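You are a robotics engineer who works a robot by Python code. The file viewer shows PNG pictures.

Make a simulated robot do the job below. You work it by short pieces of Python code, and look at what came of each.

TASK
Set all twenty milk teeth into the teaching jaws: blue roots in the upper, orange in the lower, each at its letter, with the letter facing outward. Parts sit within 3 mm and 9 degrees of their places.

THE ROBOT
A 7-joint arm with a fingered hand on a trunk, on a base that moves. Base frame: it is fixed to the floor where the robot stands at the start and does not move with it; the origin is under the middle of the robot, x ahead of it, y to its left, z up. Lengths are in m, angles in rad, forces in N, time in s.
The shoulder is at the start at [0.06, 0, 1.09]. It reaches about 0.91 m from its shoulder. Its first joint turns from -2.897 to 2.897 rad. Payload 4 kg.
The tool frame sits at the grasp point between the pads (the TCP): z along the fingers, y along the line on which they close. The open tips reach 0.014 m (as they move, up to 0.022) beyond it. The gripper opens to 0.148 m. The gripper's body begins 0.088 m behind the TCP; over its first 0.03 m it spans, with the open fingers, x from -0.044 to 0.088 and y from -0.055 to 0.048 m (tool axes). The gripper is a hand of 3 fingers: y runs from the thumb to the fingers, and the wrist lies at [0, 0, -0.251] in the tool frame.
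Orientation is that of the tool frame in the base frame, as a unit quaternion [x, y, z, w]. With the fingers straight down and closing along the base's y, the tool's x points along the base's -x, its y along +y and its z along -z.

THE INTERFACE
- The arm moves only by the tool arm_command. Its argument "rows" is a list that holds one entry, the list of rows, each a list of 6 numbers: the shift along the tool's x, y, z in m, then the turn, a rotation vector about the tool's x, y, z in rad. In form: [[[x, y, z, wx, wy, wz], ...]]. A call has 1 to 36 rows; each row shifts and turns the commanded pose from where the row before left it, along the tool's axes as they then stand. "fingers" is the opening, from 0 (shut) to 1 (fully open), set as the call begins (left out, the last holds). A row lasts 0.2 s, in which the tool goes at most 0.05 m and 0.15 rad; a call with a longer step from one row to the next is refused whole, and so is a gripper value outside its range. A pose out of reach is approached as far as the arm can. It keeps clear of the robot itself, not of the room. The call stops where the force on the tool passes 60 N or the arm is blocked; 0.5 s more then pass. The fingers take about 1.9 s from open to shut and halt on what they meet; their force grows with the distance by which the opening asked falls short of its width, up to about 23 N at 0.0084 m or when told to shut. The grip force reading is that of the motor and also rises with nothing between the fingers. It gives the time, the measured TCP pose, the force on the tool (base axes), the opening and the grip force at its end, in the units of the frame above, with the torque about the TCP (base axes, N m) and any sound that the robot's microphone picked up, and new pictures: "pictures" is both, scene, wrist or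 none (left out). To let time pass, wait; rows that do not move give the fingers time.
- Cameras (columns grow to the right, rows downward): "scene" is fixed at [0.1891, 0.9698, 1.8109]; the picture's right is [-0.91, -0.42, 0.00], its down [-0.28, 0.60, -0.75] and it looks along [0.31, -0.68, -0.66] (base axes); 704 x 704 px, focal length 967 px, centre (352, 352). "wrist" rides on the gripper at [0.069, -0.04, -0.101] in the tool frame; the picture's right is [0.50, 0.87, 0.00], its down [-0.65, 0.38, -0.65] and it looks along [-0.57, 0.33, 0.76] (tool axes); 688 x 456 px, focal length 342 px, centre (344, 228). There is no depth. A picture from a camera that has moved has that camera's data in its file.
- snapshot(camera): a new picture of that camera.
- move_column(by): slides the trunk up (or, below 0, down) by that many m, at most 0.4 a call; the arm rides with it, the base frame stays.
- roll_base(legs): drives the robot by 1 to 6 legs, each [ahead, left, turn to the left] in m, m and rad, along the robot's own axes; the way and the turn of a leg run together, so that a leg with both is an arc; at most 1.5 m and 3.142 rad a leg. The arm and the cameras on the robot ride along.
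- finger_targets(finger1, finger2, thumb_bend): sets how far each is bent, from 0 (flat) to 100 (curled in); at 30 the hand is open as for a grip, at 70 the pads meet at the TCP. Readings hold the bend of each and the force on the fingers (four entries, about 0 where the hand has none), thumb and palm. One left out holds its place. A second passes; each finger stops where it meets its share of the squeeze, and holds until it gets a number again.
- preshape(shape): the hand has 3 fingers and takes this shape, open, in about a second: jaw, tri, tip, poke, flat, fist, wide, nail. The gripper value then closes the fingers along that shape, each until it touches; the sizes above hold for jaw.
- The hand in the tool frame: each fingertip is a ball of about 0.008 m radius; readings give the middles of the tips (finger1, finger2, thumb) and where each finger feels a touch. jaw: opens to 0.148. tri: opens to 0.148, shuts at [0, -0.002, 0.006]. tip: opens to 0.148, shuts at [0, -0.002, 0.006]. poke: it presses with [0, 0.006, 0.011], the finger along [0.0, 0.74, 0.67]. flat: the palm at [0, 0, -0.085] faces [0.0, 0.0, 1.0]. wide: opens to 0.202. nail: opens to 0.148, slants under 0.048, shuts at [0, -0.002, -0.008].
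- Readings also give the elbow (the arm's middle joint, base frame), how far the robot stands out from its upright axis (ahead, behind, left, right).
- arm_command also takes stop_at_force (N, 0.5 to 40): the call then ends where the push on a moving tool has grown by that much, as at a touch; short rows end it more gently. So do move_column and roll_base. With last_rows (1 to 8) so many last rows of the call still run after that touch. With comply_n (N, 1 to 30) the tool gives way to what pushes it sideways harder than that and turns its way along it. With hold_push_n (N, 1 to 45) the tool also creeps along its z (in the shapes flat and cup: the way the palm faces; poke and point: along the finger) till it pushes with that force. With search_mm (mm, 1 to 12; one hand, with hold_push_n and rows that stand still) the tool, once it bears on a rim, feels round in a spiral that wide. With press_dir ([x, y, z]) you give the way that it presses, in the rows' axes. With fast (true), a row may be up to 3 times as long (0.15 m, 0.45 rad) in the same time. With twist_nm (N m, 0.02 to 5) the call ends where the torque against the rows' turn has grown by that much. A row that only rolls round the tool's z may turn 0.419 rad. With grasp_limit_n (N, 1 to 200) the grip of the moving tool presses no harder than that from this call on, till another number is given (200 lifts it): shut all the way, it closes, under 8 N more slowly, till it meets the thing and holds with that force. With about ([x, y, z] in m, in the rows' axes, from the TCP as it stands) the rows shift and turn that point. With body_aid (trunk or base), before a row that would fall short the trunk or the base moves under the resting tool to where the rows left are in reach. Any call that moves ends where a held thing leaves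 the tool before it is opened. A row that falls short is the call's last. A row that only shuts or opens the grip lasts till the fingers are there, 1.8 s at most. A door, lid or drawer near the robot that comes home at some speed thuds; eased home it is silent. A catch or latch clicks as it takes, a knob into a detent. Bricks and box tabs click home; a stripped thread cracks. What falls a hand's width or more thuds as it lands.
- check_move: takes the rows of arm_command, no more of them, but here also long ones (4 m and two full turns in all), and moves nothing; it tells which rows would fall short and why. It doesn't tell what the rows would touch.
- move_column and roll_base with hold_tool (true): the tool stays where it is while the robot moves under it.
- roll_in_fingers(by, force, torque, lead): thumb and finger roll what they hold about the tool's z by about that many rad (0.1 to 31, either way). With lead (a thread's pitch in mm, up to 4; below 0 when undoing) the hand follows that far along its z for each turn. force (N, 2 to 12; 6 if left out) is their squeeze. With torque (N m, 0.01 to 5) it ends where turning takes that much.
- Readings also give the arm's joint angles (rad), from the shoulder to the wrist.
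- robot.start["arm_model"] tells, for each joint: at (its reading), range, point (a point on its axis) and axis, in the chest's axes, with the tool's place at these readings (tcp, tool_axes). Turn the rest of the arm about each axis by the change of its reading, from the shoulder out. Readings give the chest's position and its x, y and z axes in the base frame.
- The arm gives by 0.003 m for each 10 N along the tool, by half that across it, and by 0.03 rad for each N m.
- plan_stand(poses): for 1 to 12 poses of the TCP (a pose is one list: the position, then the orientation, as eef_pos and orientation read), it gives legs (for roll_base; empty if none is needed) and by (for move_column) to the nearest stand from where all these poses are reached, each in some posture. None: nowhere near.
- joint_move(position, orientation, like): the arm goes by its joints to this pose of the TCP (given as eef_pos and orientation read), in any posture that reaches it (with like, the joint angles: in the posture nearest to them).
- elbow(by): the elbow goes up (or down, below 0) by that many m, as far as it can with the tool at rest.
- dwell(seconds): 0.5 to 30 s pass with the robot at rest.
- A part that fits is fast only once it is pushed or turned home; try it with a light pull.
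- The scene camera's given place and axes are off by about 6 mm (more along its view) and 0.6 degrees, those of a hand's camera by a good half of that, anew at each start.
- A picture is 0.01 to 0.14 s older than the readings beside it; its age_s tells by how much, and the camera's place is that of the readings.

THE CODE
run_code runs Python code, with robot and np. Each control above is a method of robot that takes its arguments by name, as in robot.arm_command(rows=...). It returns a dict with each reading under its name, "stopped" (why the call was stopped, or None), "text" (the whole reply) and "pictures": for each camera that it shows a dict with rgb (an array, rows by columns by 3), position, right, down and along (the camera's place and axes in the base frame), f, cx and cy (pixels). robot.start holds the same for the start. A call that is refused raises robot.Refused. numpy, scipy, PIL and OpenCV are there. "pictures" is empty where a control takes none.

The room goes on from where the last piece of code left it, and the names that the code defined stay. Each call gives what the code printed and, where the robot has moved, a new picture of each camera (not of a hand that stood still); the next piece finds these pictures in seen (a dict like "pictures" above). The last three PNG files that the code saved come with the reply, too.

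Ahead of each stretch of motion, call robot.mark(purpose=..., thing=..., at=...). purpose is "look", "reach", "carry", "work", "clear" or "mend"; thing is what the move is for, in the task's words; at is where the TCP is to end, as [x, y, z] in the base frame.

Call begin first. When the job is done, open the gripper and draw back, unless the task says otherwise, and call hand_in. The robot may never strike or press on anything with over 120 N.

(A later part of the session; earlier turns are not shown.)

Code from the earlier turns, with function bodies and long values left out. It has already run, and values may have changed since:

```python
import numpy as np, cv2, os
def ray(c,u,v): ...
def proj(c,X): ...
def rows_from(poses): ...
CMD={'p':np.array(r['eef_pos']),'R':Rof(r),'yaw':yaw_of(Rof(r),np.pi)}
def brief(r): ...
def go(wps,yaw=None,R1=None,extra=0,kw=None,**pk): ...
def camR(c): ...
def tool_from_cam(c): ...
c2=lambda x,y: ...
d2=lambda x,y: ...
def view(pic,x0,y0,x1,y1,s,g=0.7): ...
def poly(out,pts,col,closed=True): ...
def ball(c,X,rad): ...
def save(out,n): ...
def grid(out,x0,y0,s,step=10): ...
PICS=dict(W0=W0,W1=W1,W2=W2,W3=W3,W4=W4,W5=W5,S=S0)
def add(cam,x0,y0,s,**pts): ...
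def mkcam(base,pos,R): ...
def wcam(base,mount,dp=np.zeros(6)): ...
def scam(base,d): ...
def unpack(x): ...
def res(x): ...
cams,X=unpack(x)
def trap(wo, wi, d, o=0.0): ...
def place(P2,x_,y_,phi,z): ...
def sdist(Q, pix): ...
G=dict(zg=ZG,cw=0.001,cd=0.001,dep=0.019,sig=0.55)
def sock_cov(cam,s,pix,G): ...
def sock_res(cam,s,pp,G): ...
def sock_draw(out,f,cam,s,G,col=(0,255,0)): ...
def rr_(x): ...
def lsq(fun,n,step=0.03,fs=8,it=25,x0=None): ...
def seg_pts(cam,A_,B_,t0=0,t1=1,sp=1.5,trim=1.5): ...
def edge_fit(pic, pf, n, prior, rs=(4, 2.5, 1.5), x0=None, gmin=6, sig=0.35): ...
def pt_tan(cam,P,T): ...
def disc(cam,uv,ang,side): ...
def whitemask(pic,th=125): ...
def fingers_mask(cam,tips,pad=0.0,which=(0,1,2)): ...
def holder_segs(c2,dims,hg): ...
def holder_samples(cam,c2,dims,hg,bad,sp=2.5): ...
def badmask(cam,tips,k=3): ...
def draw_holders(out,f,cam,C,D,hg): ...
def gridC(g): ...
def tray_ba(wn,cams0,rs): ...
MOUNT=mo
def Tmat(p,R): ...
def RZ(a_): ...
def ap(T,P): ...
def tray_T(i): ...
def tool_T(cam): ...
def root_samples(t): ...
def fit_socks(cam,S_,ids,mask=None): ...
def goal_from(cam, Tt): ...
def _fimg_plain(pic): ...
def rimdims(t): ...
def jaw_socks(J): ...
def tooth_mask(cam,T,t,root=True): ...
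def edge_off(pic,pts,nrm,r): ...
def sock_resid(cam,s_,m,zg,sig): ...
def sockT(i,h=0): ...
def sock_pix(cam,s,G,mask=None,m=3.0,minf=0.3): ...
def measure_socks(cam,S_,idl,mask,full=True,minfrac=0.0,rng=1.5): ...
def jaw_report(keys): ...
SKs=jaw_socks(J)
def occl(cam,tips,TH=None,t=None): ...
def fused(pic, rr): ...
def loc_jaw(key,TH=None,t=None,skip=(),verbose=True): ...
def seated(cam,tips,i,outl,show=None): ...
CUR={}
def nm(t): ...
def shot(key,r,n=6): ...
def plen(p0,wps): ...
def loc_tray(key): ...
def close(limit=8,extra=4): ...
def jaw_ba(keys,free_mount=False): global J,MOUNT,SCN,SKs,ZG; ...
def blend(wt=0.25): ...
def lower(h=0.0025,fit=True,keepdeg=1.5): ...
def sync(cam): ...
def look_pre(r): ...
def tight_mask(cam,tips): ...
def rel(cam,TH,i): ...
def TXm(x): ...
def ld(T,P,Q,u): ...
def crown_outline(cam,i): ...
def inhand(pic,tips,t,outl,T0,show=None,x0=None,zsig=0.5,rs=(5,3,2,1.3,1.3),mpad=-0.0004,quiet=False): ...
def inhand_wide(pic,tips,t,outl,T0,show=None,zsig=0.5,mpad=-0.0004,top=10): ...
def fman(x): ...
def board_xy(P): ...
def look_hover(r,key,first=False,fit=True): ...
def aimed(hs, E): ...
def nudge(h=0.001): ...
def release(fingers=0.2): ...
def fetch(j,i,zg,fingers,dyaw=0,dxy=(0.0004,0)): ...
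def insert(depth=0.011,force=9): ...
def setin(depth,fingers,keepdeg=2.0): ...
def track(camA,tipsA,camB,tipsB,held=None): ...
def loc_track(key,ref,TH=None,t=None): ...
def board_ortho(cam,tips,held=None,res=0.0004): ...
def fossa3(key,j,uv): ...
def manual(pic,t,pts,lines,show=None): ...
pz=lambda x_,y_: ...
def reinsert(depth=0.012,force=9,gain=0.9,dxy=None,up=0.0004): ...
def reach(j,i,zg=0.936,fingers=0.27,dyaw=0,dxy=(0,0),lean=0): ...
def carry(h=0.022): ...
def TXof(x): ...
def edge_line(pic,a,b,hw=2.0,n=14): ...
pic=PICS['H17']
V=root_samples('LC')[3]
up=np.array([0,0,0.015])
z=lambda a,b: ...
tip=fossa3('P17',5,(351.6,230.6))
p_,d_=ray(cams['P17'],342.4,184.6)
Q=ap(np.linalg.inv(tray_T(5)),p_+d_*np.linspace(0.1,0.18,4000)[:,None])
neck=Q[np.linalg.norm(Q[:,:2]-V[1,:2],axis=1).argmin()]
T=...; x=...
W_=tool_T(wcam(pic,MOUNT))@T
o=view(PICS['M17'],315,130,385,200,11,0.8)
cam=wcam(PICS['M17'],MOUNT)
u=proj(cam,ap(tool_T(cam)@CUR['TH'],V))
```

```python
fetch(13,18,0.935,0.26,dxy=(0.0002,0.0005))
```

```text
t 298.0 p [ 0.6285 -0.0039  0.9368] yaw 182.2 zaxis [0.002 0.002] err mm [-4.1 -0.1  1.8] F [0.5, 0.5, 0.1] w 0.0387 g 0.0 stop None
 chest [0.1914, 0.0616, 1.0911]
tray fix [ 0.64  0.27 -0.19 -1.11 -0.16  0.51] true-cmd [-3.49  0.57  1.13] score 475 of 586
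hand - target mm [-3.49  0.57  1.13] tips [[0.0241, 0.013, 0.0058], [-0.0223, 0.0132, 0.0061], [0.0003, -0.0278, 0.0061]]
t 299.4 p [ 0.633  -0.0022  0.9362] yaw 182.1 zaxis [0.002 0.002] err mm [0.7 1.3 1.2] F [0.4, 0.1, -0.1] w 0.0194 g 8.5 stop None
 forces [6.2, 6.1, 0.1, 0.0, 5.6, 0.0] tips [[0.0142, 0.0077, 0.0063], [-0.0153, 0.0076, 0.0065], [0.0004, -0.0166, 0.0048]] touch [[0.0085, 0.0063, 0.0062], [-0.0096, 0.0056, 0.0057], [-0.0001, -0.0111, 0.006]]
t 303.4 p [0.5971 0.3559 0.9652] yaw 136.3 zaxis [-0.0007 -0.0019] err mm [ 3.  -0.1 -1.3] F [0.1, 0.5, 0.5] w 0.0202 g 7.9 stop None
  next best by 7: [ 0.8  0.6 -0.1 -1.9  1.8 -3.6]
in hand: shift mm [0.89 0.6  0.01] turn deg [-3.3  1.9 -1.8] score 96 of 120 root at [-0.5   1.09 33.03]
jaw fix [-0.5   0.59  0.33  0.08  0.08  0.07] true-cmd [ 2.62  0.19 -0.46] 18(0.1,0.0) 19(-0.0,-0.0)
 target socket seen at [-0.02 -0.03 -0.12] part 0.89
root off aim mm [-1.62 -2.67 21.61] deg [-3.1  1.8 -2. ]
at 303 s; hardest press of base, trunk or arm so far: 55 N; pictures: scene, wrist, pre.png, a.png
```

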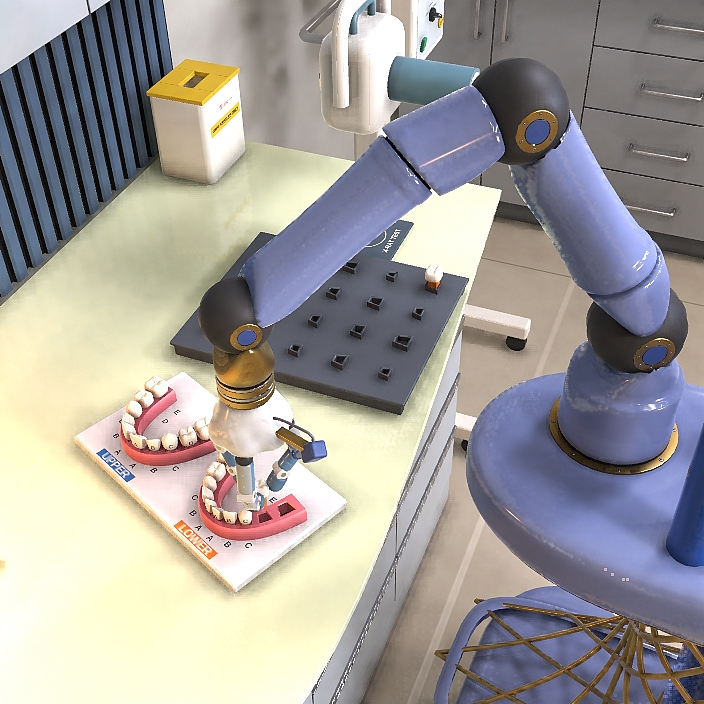

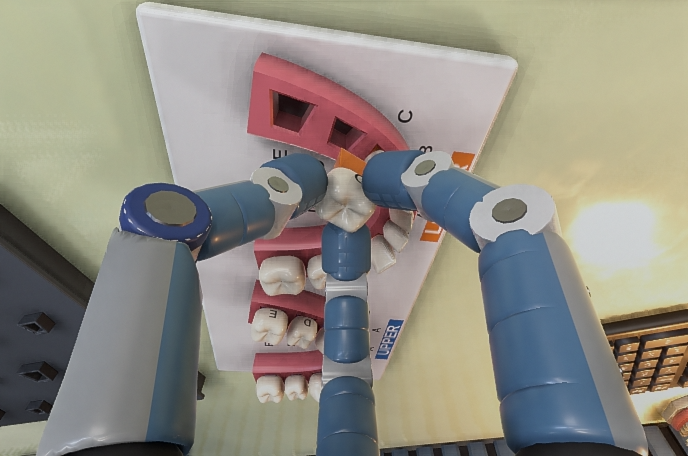

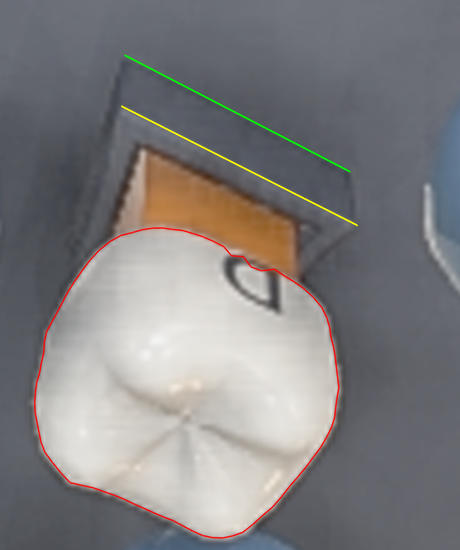

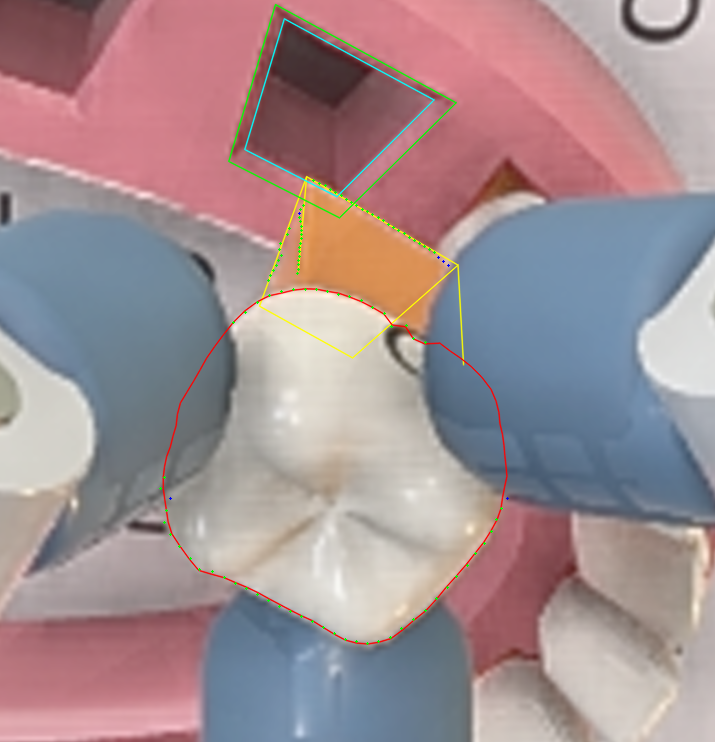

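```python
lower(h=0.0045,keepdeg=2.0)
V=root_samples('LD')[3];o=view(PICS['M18'],315,125,385,195,11,0.8);cam=wcam(PICS['M18'],MOUNT);u=proj(cam,ap(tool_T(cam)@CUR['TH2'],V));poly(o[0],o[1](u),(255,255,0));sock_draw(*o,CUR['cam'],SKs[18],G);save(o[0],'z.png')
edge_line(PICS['M18'],u[1],u[0]);
```

```text
t 304.7 p [0.5937 0.3557 0.9498] yaw 138.2 zaxis [-0.0214 -0.0111] err mm [-0.8  0.1  0.9] F [-0.2, 1.0, 0.1] w 0.0202 g 8.1 stop None
in hand: shift mm [ 0.88  0.57 -0.02] turn deg [-3.8  2.  -1.9] score 101 of 118 root at [-0.57  1.33 33.05]
tracked 1 marks rms 0.03 19(0.3,-0.1) fix [-0.55  0.05 -0.94] true-cmd [-1.04 -0.96 -0.37]
root off aim mm [0.04 1.43 4.13] deg [-1.9  1.4 -0.1]
[-0.3 -0.2 -0.2 -0.2 -0.1 -0.1 -0.1  0.   0.1  0.   0.   0.1  0.  -0.1] [100.  99.  98.  99. 105. 103.  95.  85.  77.  69.  75.  73.  76.  82.] angle 0.7 deg, offset -0.08
at 305 s; hardest press of base, trunk or arm so far: 55 N; pictures: scene, wrist, a.png, z.png
```

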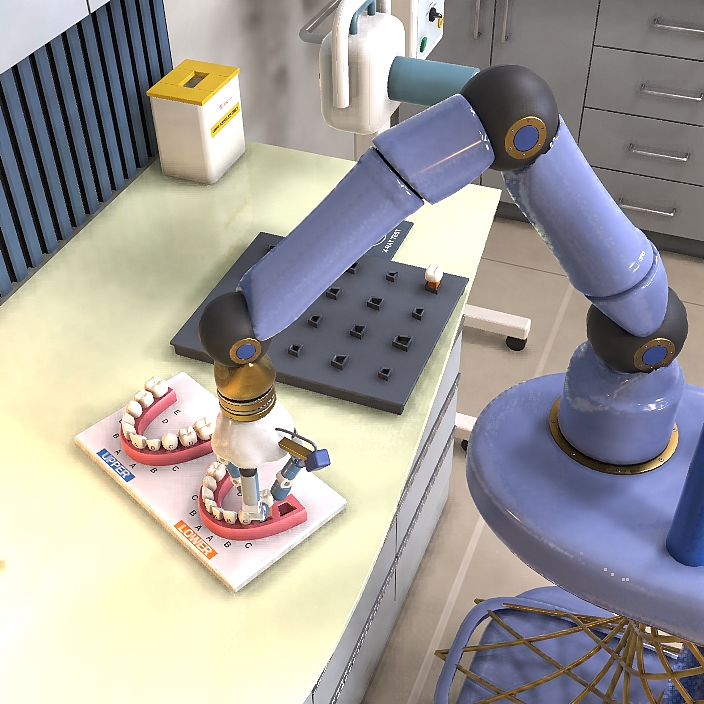

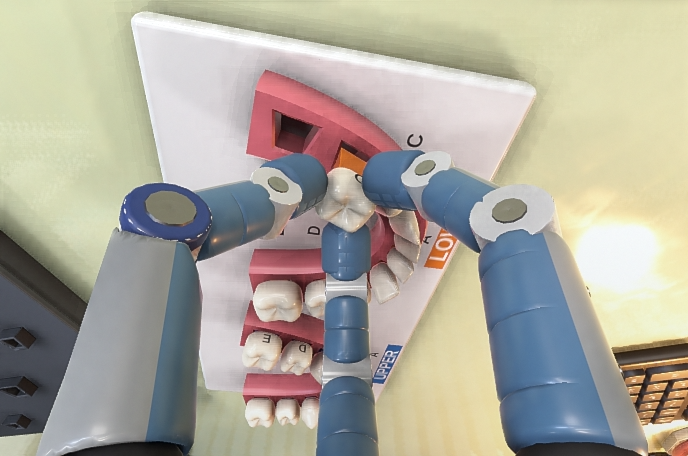

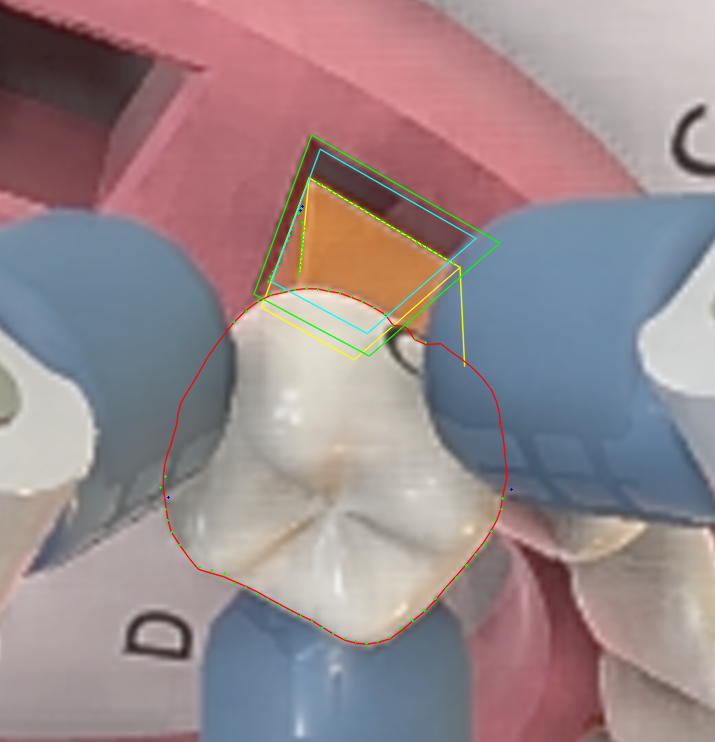

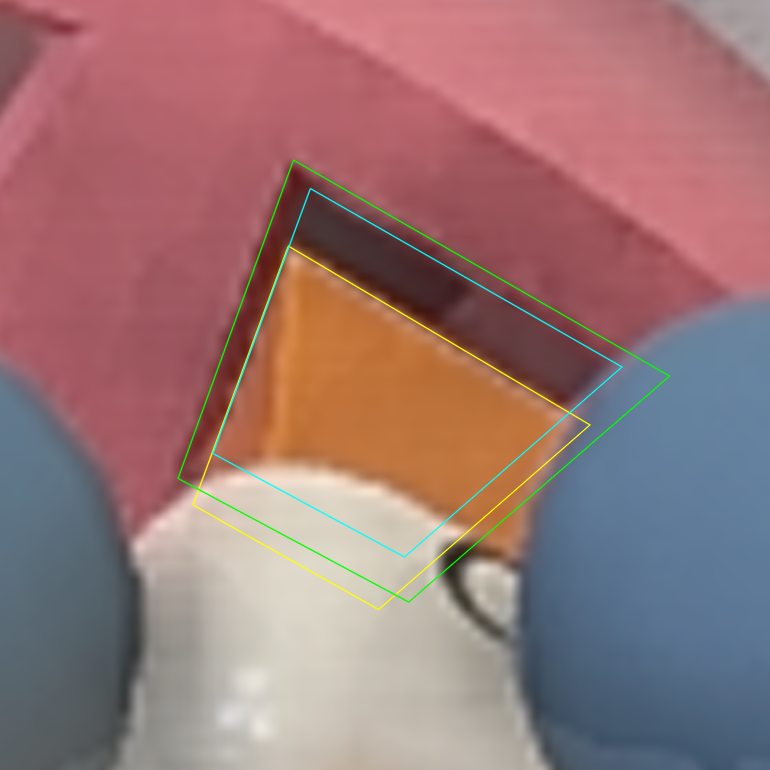

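```python
blend(0.7)
if insert(0.011): release(0.22)
```

```text
root off aim mm [-0.    1.27  4.11] deg [-1.9  1.4 -0.1]
t 306.5 p [0.5961 0.3562 0.9334] yaw 138.2 zaxis [-0.0214 -0.0111] err mm [ 1.8  0.6 -0. ] F [0.1, -0.3, -0.2] w 0.0201 g 8.8 stop None
 forces [7.1, 7.2, 0.0, 0.0, 5.9, 0.0]
t 307.7 p [0.5962 0.3563 0.9336] yaw 138.2 zaxis [-0.0214 -0.0111] err mm [1.9 0.7 0.2] F [0.1, 0.7, -0.4] w 0.0313 g 0.0 stop None
tracked 0 marks rms 0.00 19(-0.0,-0.2) fix [-0.7   0.04 -0.33] true-cmd [ 1.02  0.04 -0.01]
seated 18: root depth mm 19.0 xy [0.1 0. ] deg [-0.1  0.3 -0.1] score 72 of 85
at 308 s; hardest press of base, trunk or arm so far: 55 N; pictures: scene, wrist, a.png
```

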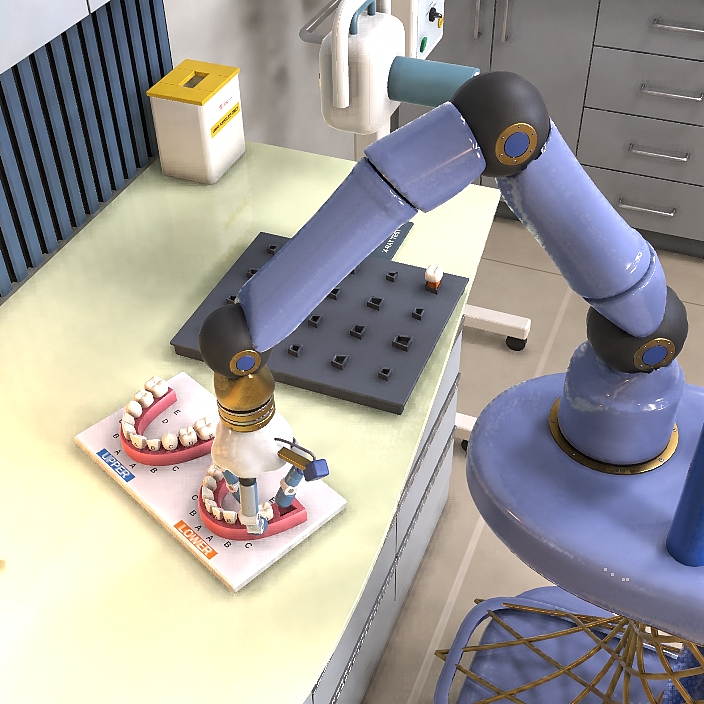

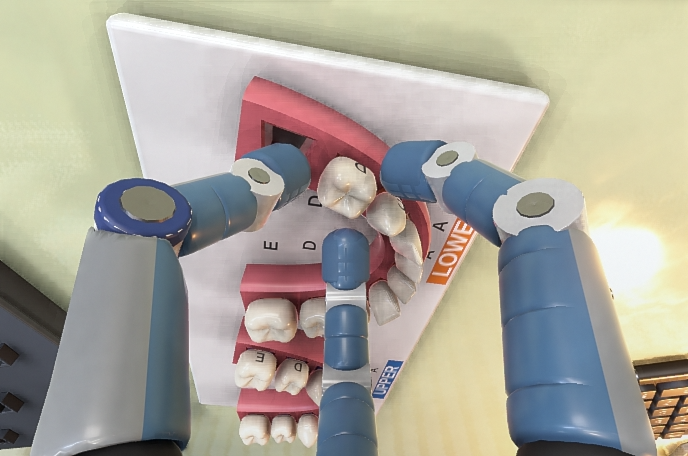

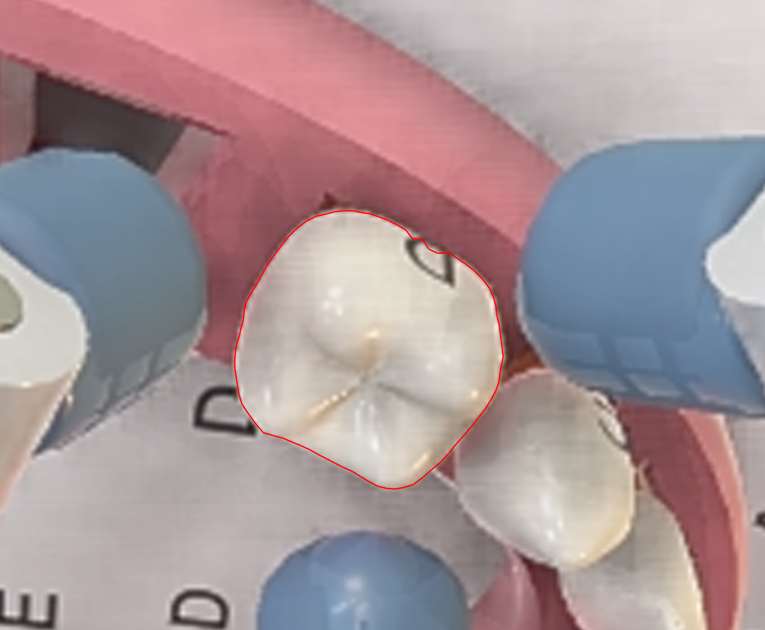

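```python
CMD['p']=CMD['p']-[0.0025,0,0]
reach(4,19,zg=0.935,fingers=0.31,dxy=(0.0003,0.001))
```

```text
t 311.9 p [ 0.569  -0.1472  0.9374] yaw 182.1 zaxis [0.002 0.002] err mm [-1.  -0.4  2.4] F [-0.5, 0.0, 0.3] w 0.0455 g 0.1 stop None
 chest [0.1921, 0.0614, 1.0895]
tray fix [ 0.49 -0.99  0.15  0.63 -0.33 -0.4 ] true-cmd [-0.73 -1.69  1.81] score 310 of 397
hand - target mm [-0.73 -1.69  1.81] tips [[0.0268, 0.0159, 0.006], [-0.0272, 0.0156, 0.0063], [-0.0004, -0.0308, 0.0062]]
at 312 s; hardest press of base, trunk or arm so far: 55 N; pictures: scene, wrist, a.png
```

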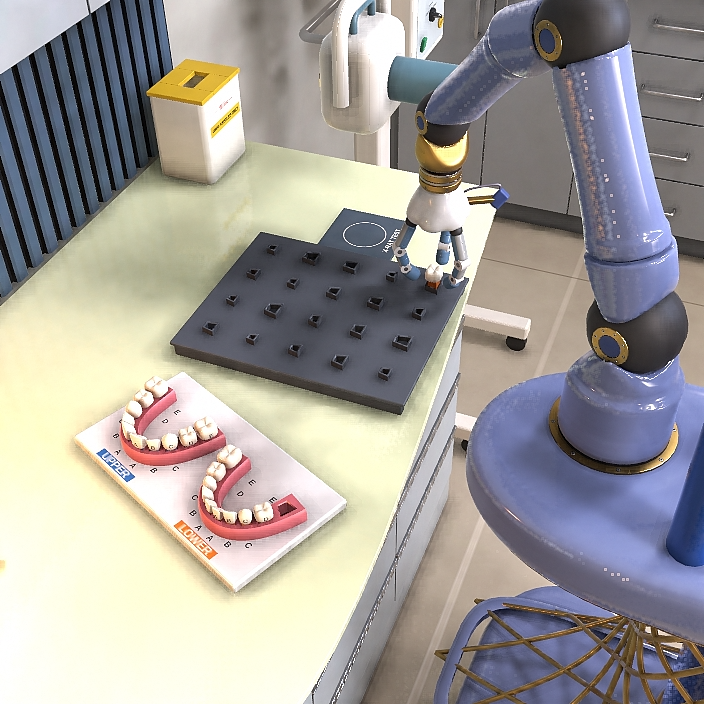

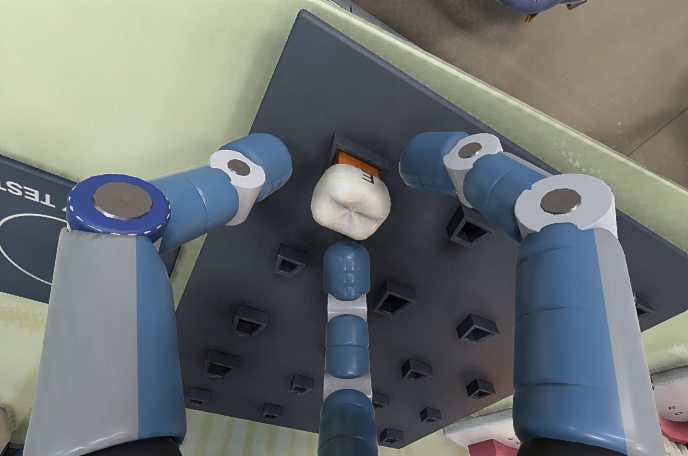

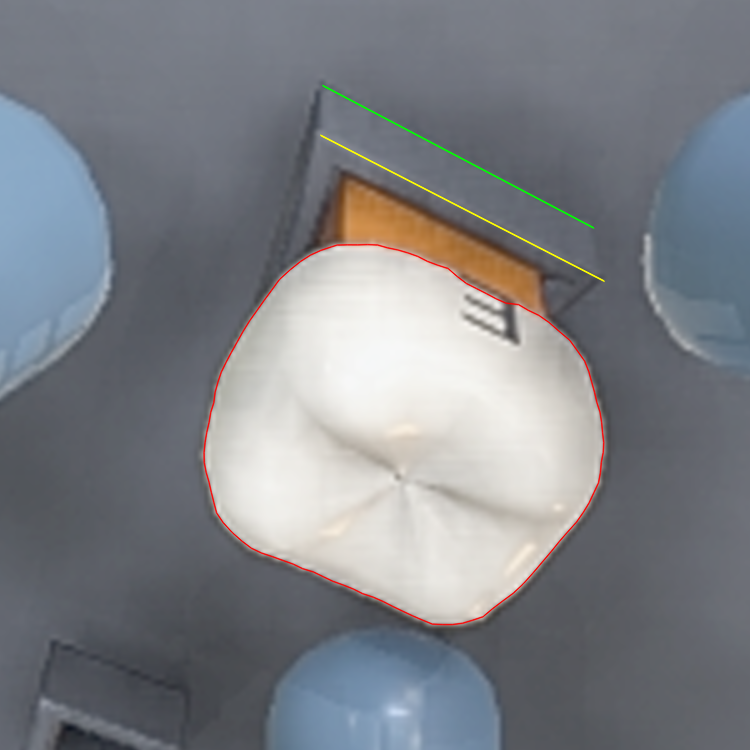

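```python
if close(): carry()
```

```text
t 313.4 p [ 0.5698 -0.1454  0.934 ] yaw 182.1 zaxis [0.002 0.   ] err mm [ 0.1  1.1 -1. ] F [-0.5, -1.4, -0.5] w 0.0225 g 6.0 stop None
 forces [5.0, 4.5, 0.1, 0.0, 5.3, 0.0] tips [[0.017, 0.0103, 0.0065], [-0.0177, 0.0114, 0.0054], [0.0001, -0.0178, 0.0067]] touch [[0.011, 0.0087, 0.0063], [-0.013, 0.0091, 0.005], [-0.0012, -0.0124, 0.0067]]
t 318.0 p [0.5789 0.3341 0.9647] yaw 146.5 zaxis [-0.0006 -0.0019] err mm [ 2.3  0.7 -1.8] F [-0.8, 0.8, -0.8] w 0.0231 g 5.7 stop None
in hand: shift mm [-0.79 -1.98  0.77] turn deg [2.5 0.5 0.5] score 134 of 156 root at [-1.55  1.49 32.31]
jaw fix [ 0.21  0.65  0.08  0.17 -0.05 -0.02] true-cmd [ 2.7   1.66 -1.94] 19(0.0,0.0)
 target socket seen at [-0.01 -0.02  0.26] part 0.82
root off aim mm [-2.18 -3.48 20.85] deg [2.7 0.4 0.6]
at 318 s; hardest press of base, trunk or arm so far: 55 N; pictures: scene, wrist, a.png
```

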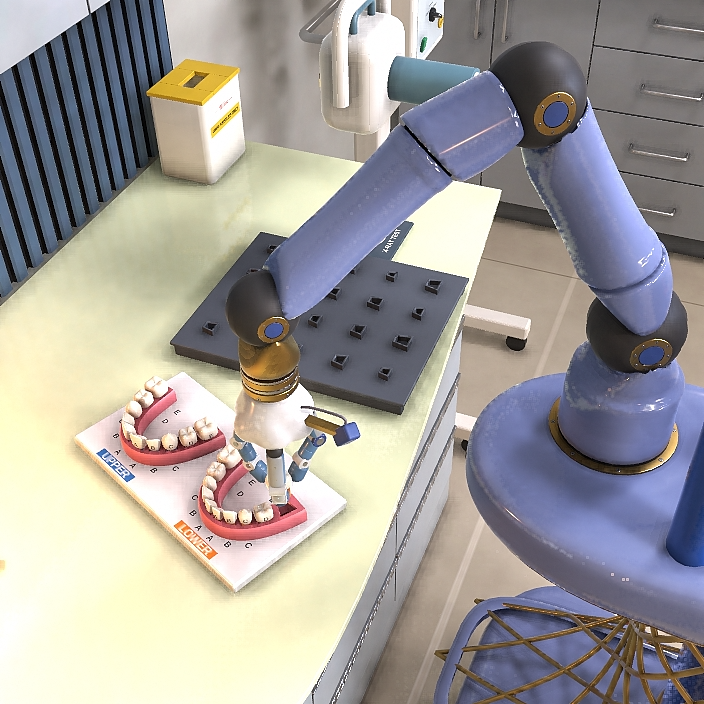

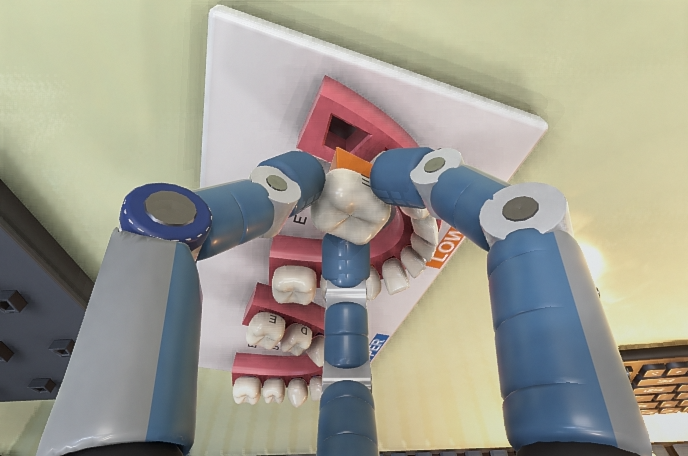

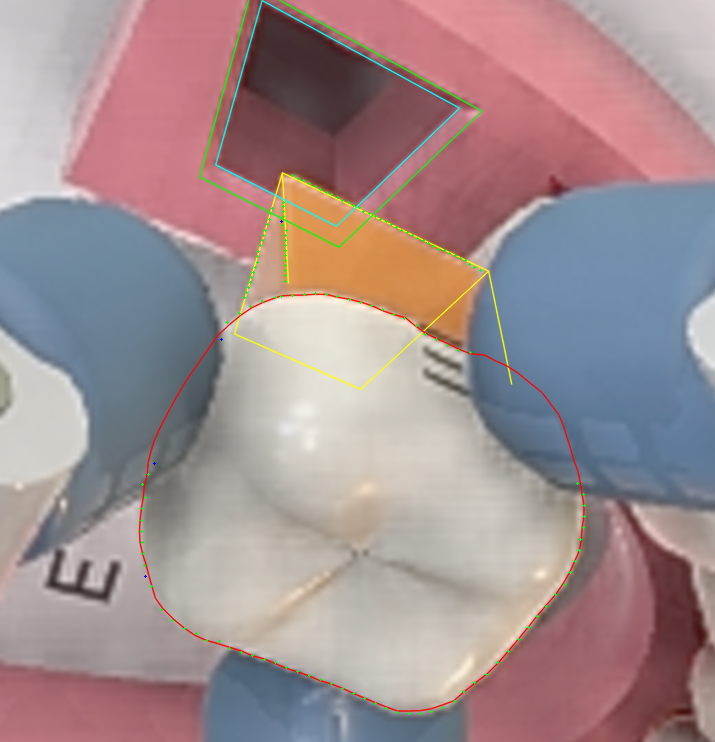

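```python
lower(h=0.0045,keepdeg=2.0)
V=root_samples('LE')[3];o=view(PICS['M19'],285,85,395,195,7,0.8);cam=wcam(PICS['M19'],MOUNT);u=proj(cam,ap(tool_T(cam)@CUR['TH2'],V));poly(o[0],o[1](u),(255,255,0));sock_draw(*o,CUR['cam'],SKs[19],G);save(o[0],'z.png')
edge_line(PICS['M19'],u[1],u[0]);
```

```text
t 319.4 p [0.5761 0.3326 0.9486] yaw 146.0 zaxis [0.0029 0.0096] err mm [ 0.9 -0.4  0.4] F [-0.9, 0.9, 0.2] w 0.0227 g 5.6 stop None
in hand: shift mm [-0.64 -2.16  0.73] turn deg [2.5 1.4 0.7] score 138 of 153 root at [-1.8   1.65 32.34]
tracked 1 marks rms 0.01  fix [-0.7  -0.13 -0.63] true-cmd [ 0.1  -0.25 -0.54]
root off aim mm [-0.04  0.21  3.96] deg [1.9 0.3 0.1]
[-0.4 -0.3 -0.3 -0.2 -0.2 -0.1  0.   0.   0.   0.1  0.   0.   0.   0. ] [108. 110. 111. 116. 114. 113. 107. 100.  97.  89. 102. 107. 106. 108.] angle 0.8 deg, offset -0.10
at 319 s; hardest press of base, trunk or arm so far: 55 N; pictures: scene, wrist, a.png, z.png
```

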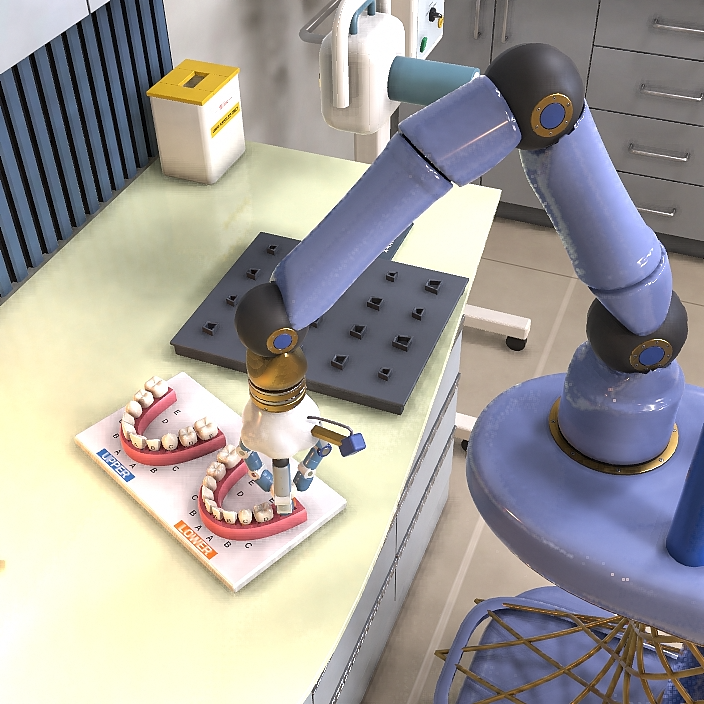

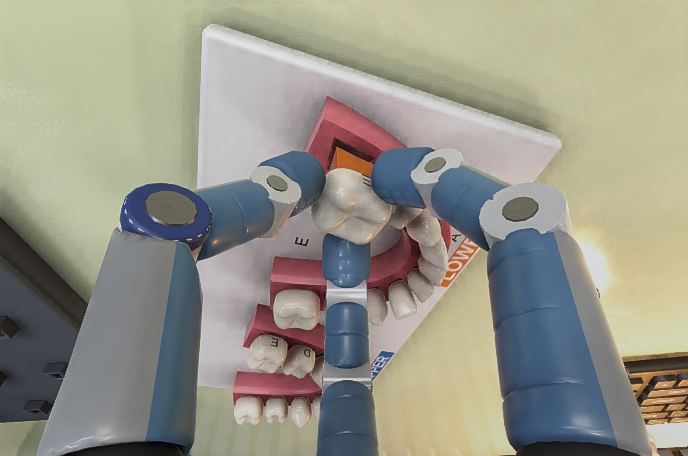

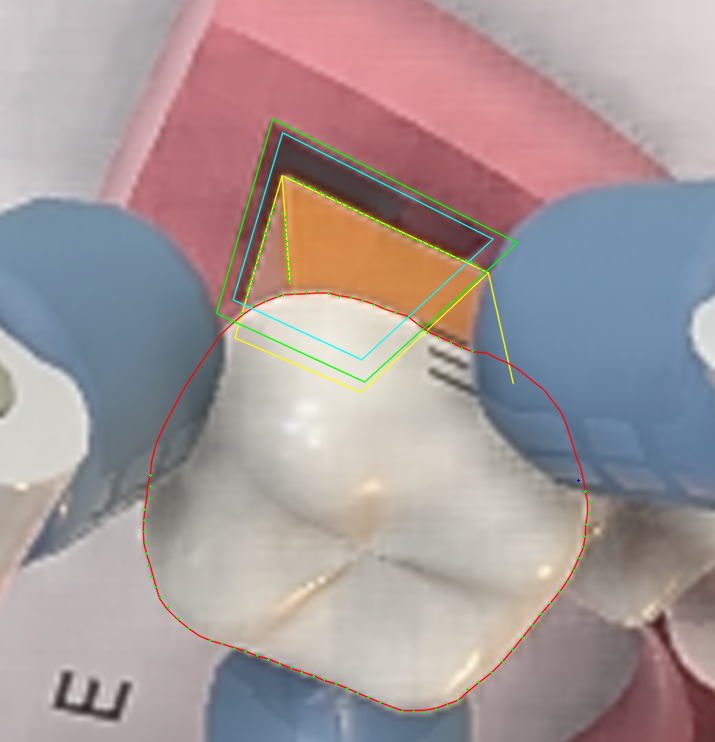

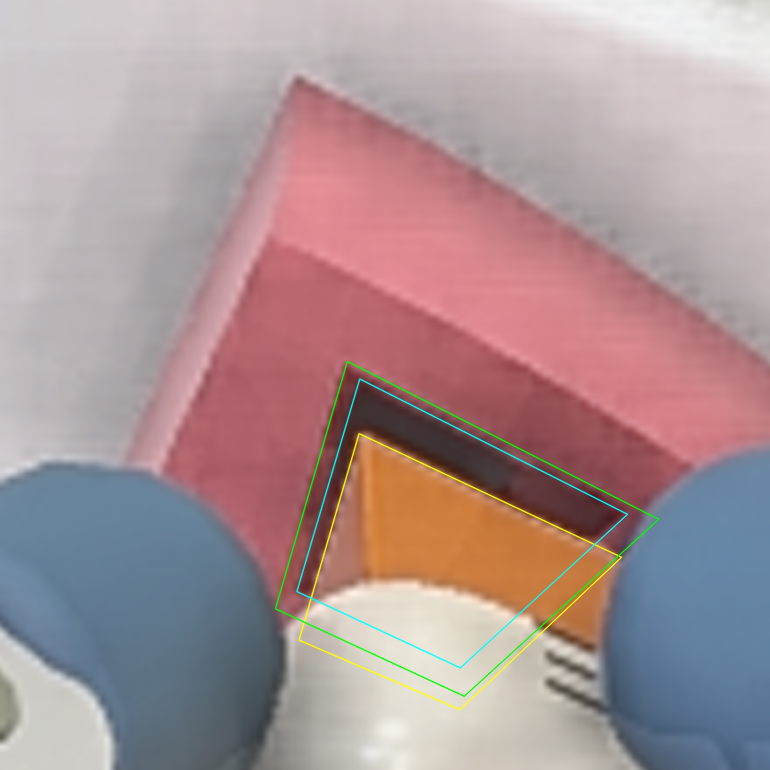

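```python
blend(0.5)
if insert(0.012): release(0.26)
```

```text
root off aim mm [-0.16  0.13  3.94] deg [1.9 0.3 0.1]
t 321.1 p [0.5759 0.3341 0.9347] yaw 146.0 zaxis [0.0029 0.0096] err mm [0.6 1.1 3. ] F [1.2, -1.6, 0.5] w 0.0226 g 5.5 stop None
 forces [4.8, 6.6, 0.0, 0.0, 4.5, 0.0]
t 322.4 p [0.5756 0.3343 0.9345] yaw 146.0 zaxis [0.0029 0.0096] err mm [0.3 1.3 2.8] F [0.4, 0.3, -1.0] w 0.0381 g 0.0 stop None
tracked 1 marks rms 0.01  fix [-0.65 -0.23 -0.62] true-cmd [-0.71  0.86  1.6 ]
seated 19: root depth mm 19.6 xy [ 0.1 -0.1] deg [ 1.1 -0.1  0. ] score 87 of 107
at 322 s; hardest press of base, trunk or arm so far: 55 N; pictures: scene, wrist, a.png
```

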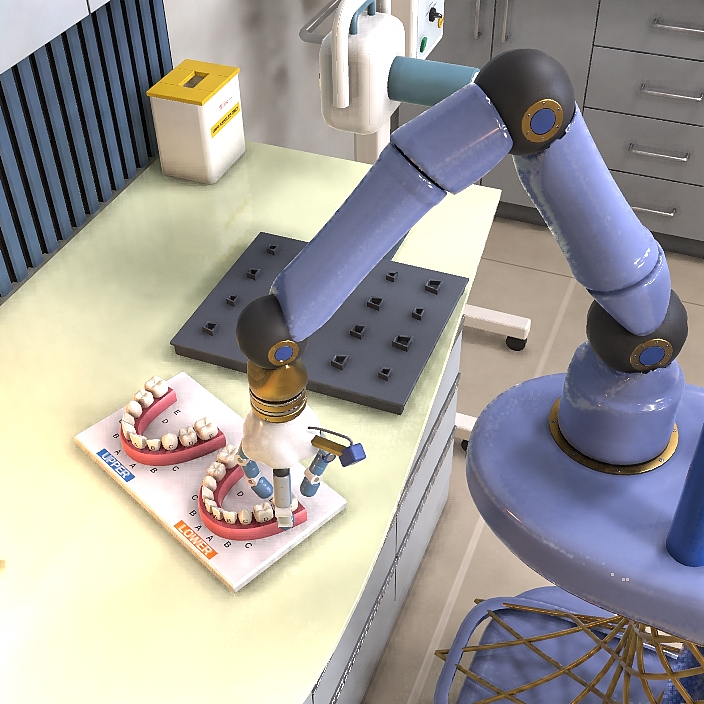

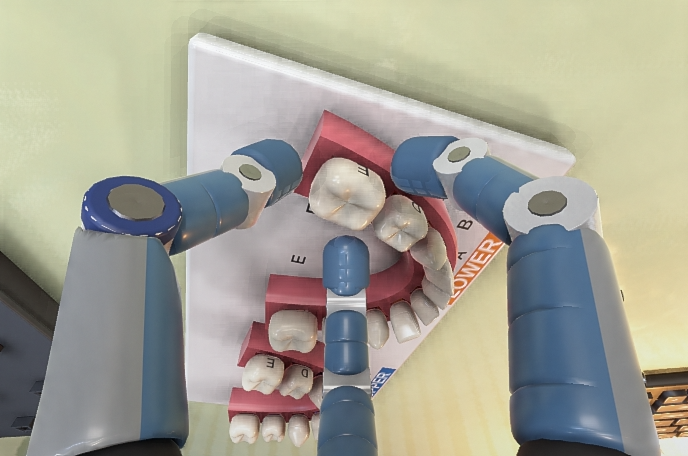

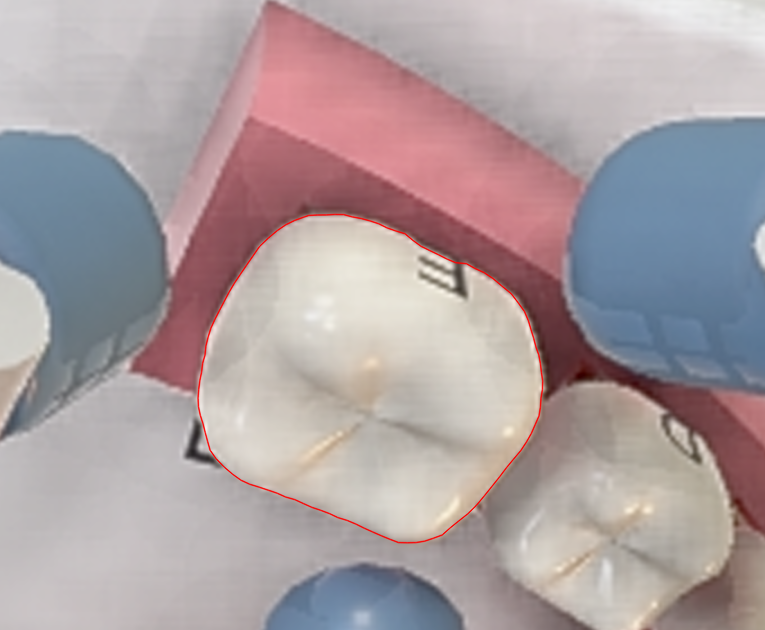

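```python
p0=CMD['p'];end=np.array([0.565,0.25,1.045])
robot.mark(purpose="clear",thing="the teaching jaws",at=end.tolist())
r=go([np.r_[p0[:2],1.0],end],rad=0.04,kw=dict(fingers=0.6,pictures='both'),v0=0.008,acc=0.008)
pic=shot('F',r)
sc=r['pictures']['scene'];o=view(sc,60,360,360,600,4,0.9);save(o[0],'a.png')
```

```text
t 324.5 p [0.5654 0.2527 1.0455] yaw 145.9 zaxis [0.0044 0.0007] err mm [0.4 2.7 0.5] F [0.1, 0.2, -0.5] w 0.0887 g 0.0 stop None
at 324 s; hardest press of base, trunk or arm so far: 55 N; pictures: scene, wrist, a.png
```

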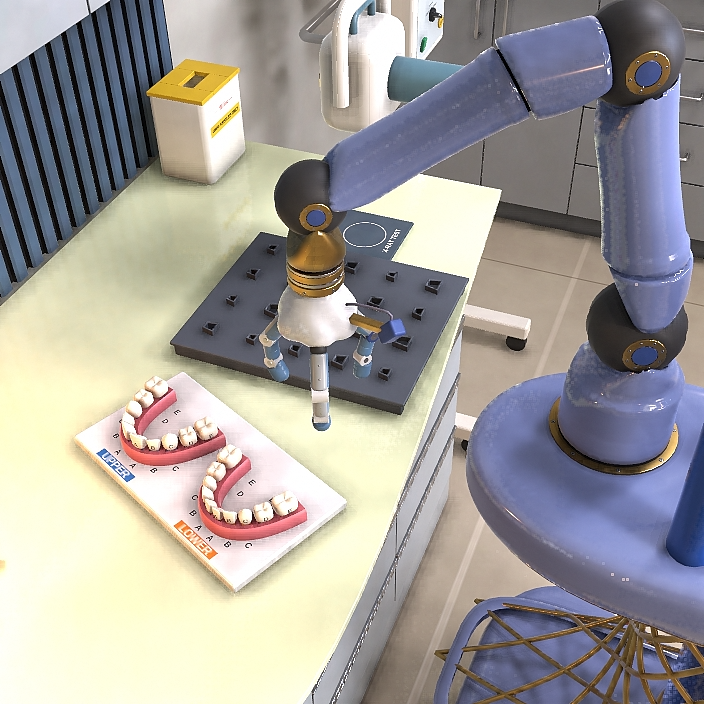

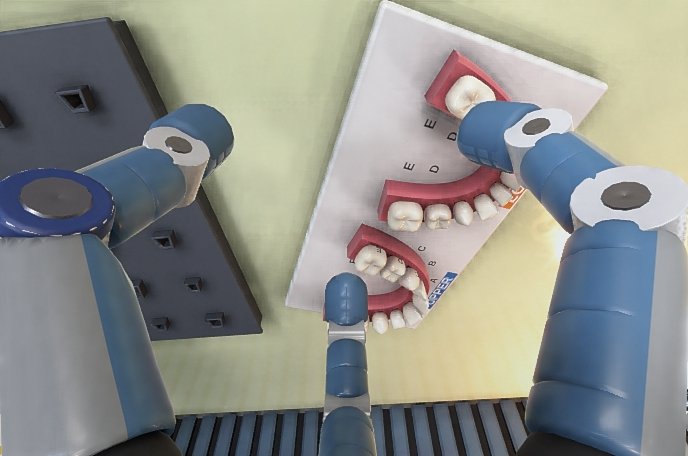

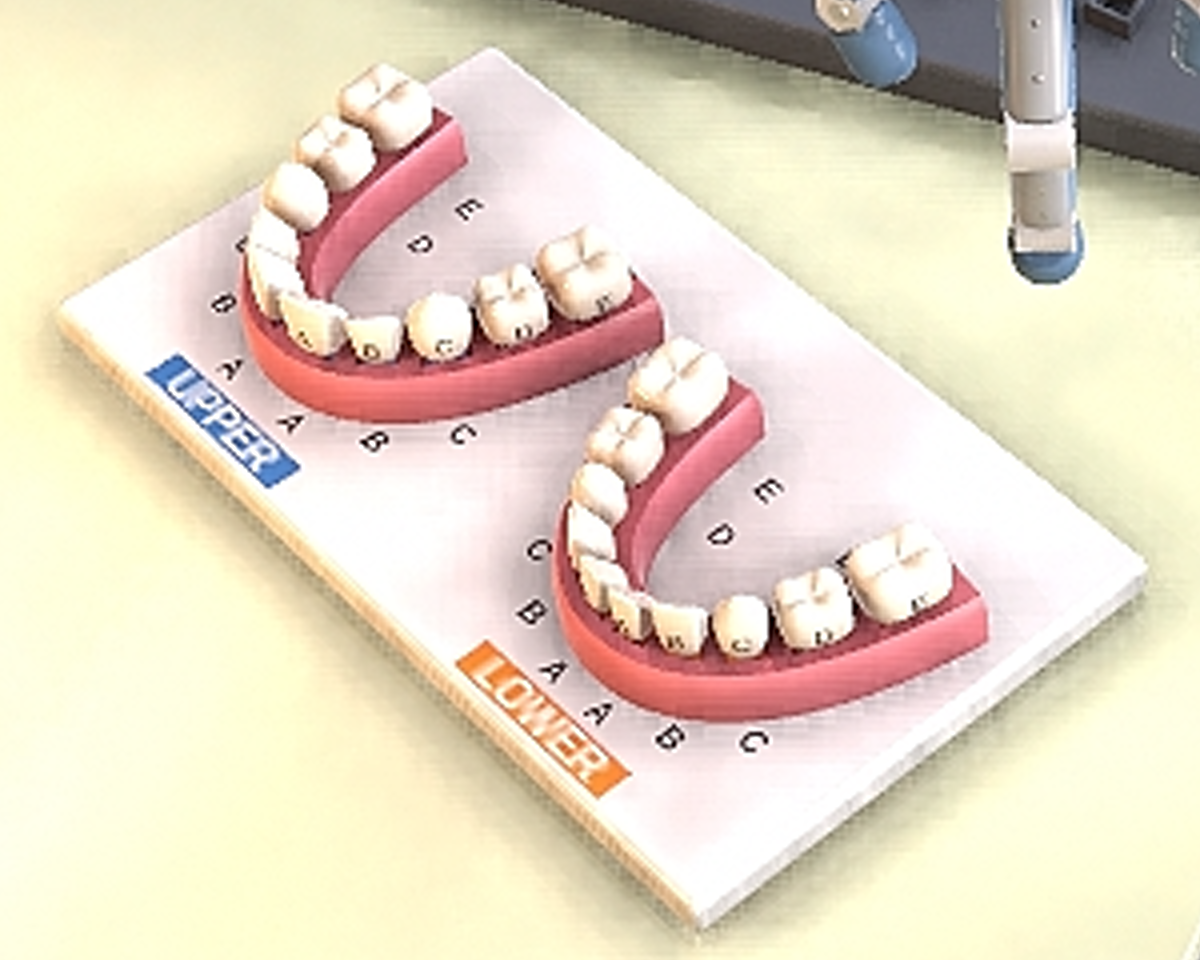

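```python
o=view(PICS['F'] if 'F' in PICS else pic,330,160,540,345,5,0.8);save(o[0],'a.png')
a=robot.start['pictures']['scene']['rgb'].astype(float);b=sc['rgb'].astype(float)
save(np.clip(0.5*a+0.5*b,0,255).astype(np.uint8),'z.png')
from skimage import __version__ as _v
```

```text
Traceback (most recent call last):
  File "code129", line 4, in <module>
    from skimage import __version__ as _v
ModuleNotFoundError: No module named 'skimage'
at 324 s; hardest press of base, trunk or arm so far: 55 N; pictures: a.png, z.png
```

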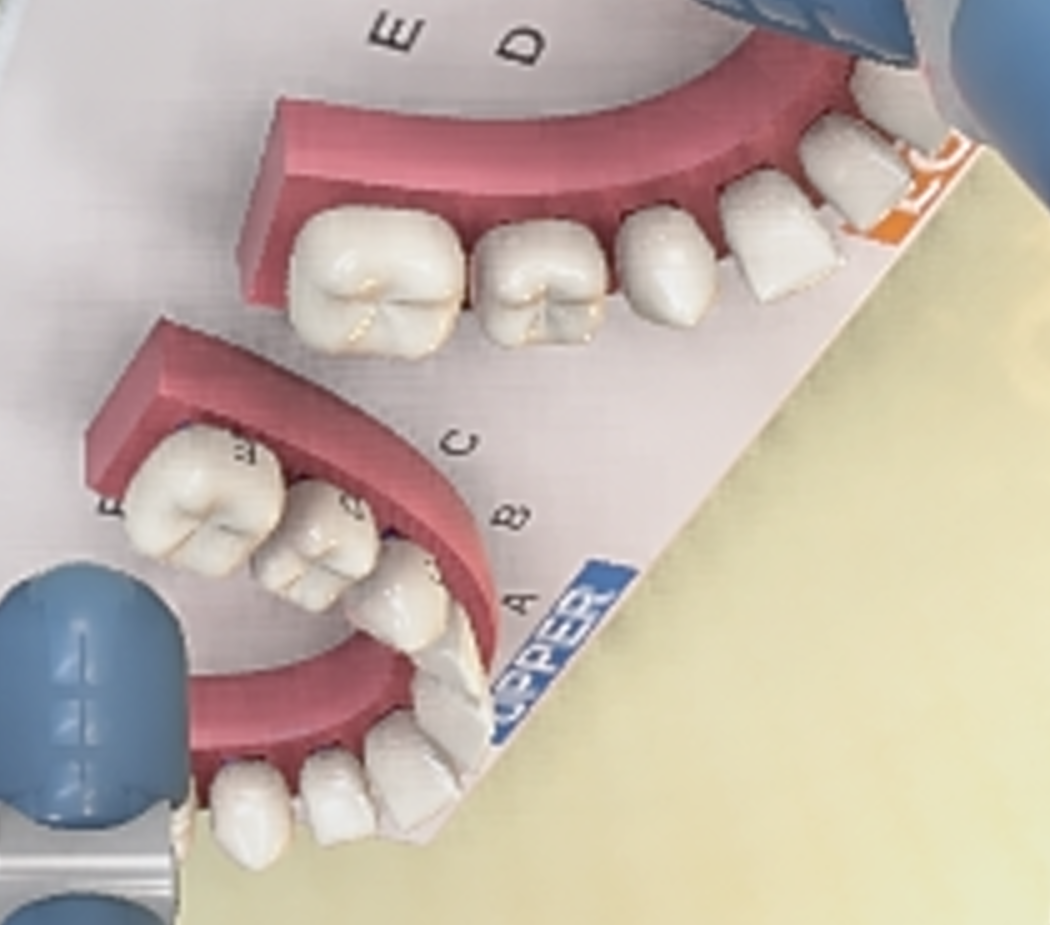

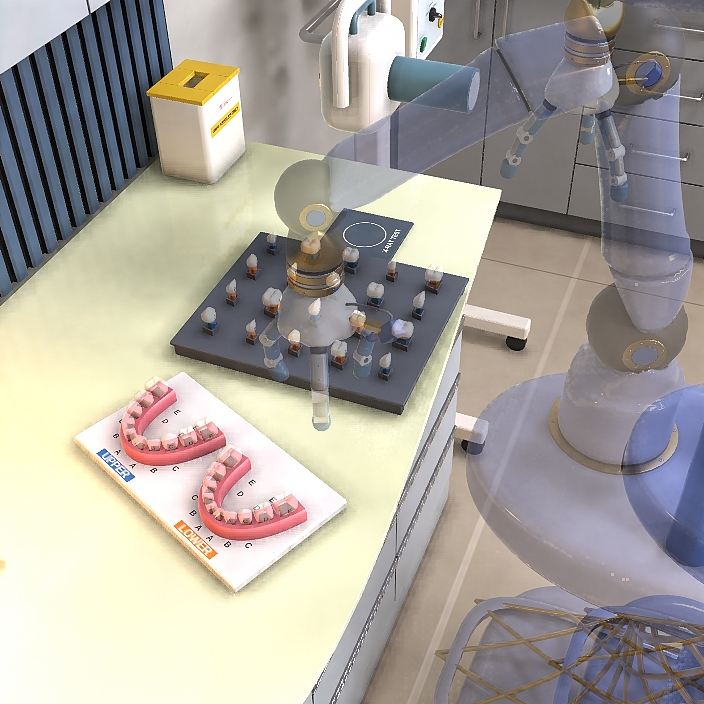

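Request:
hand_in()

```text
Handed in.
```

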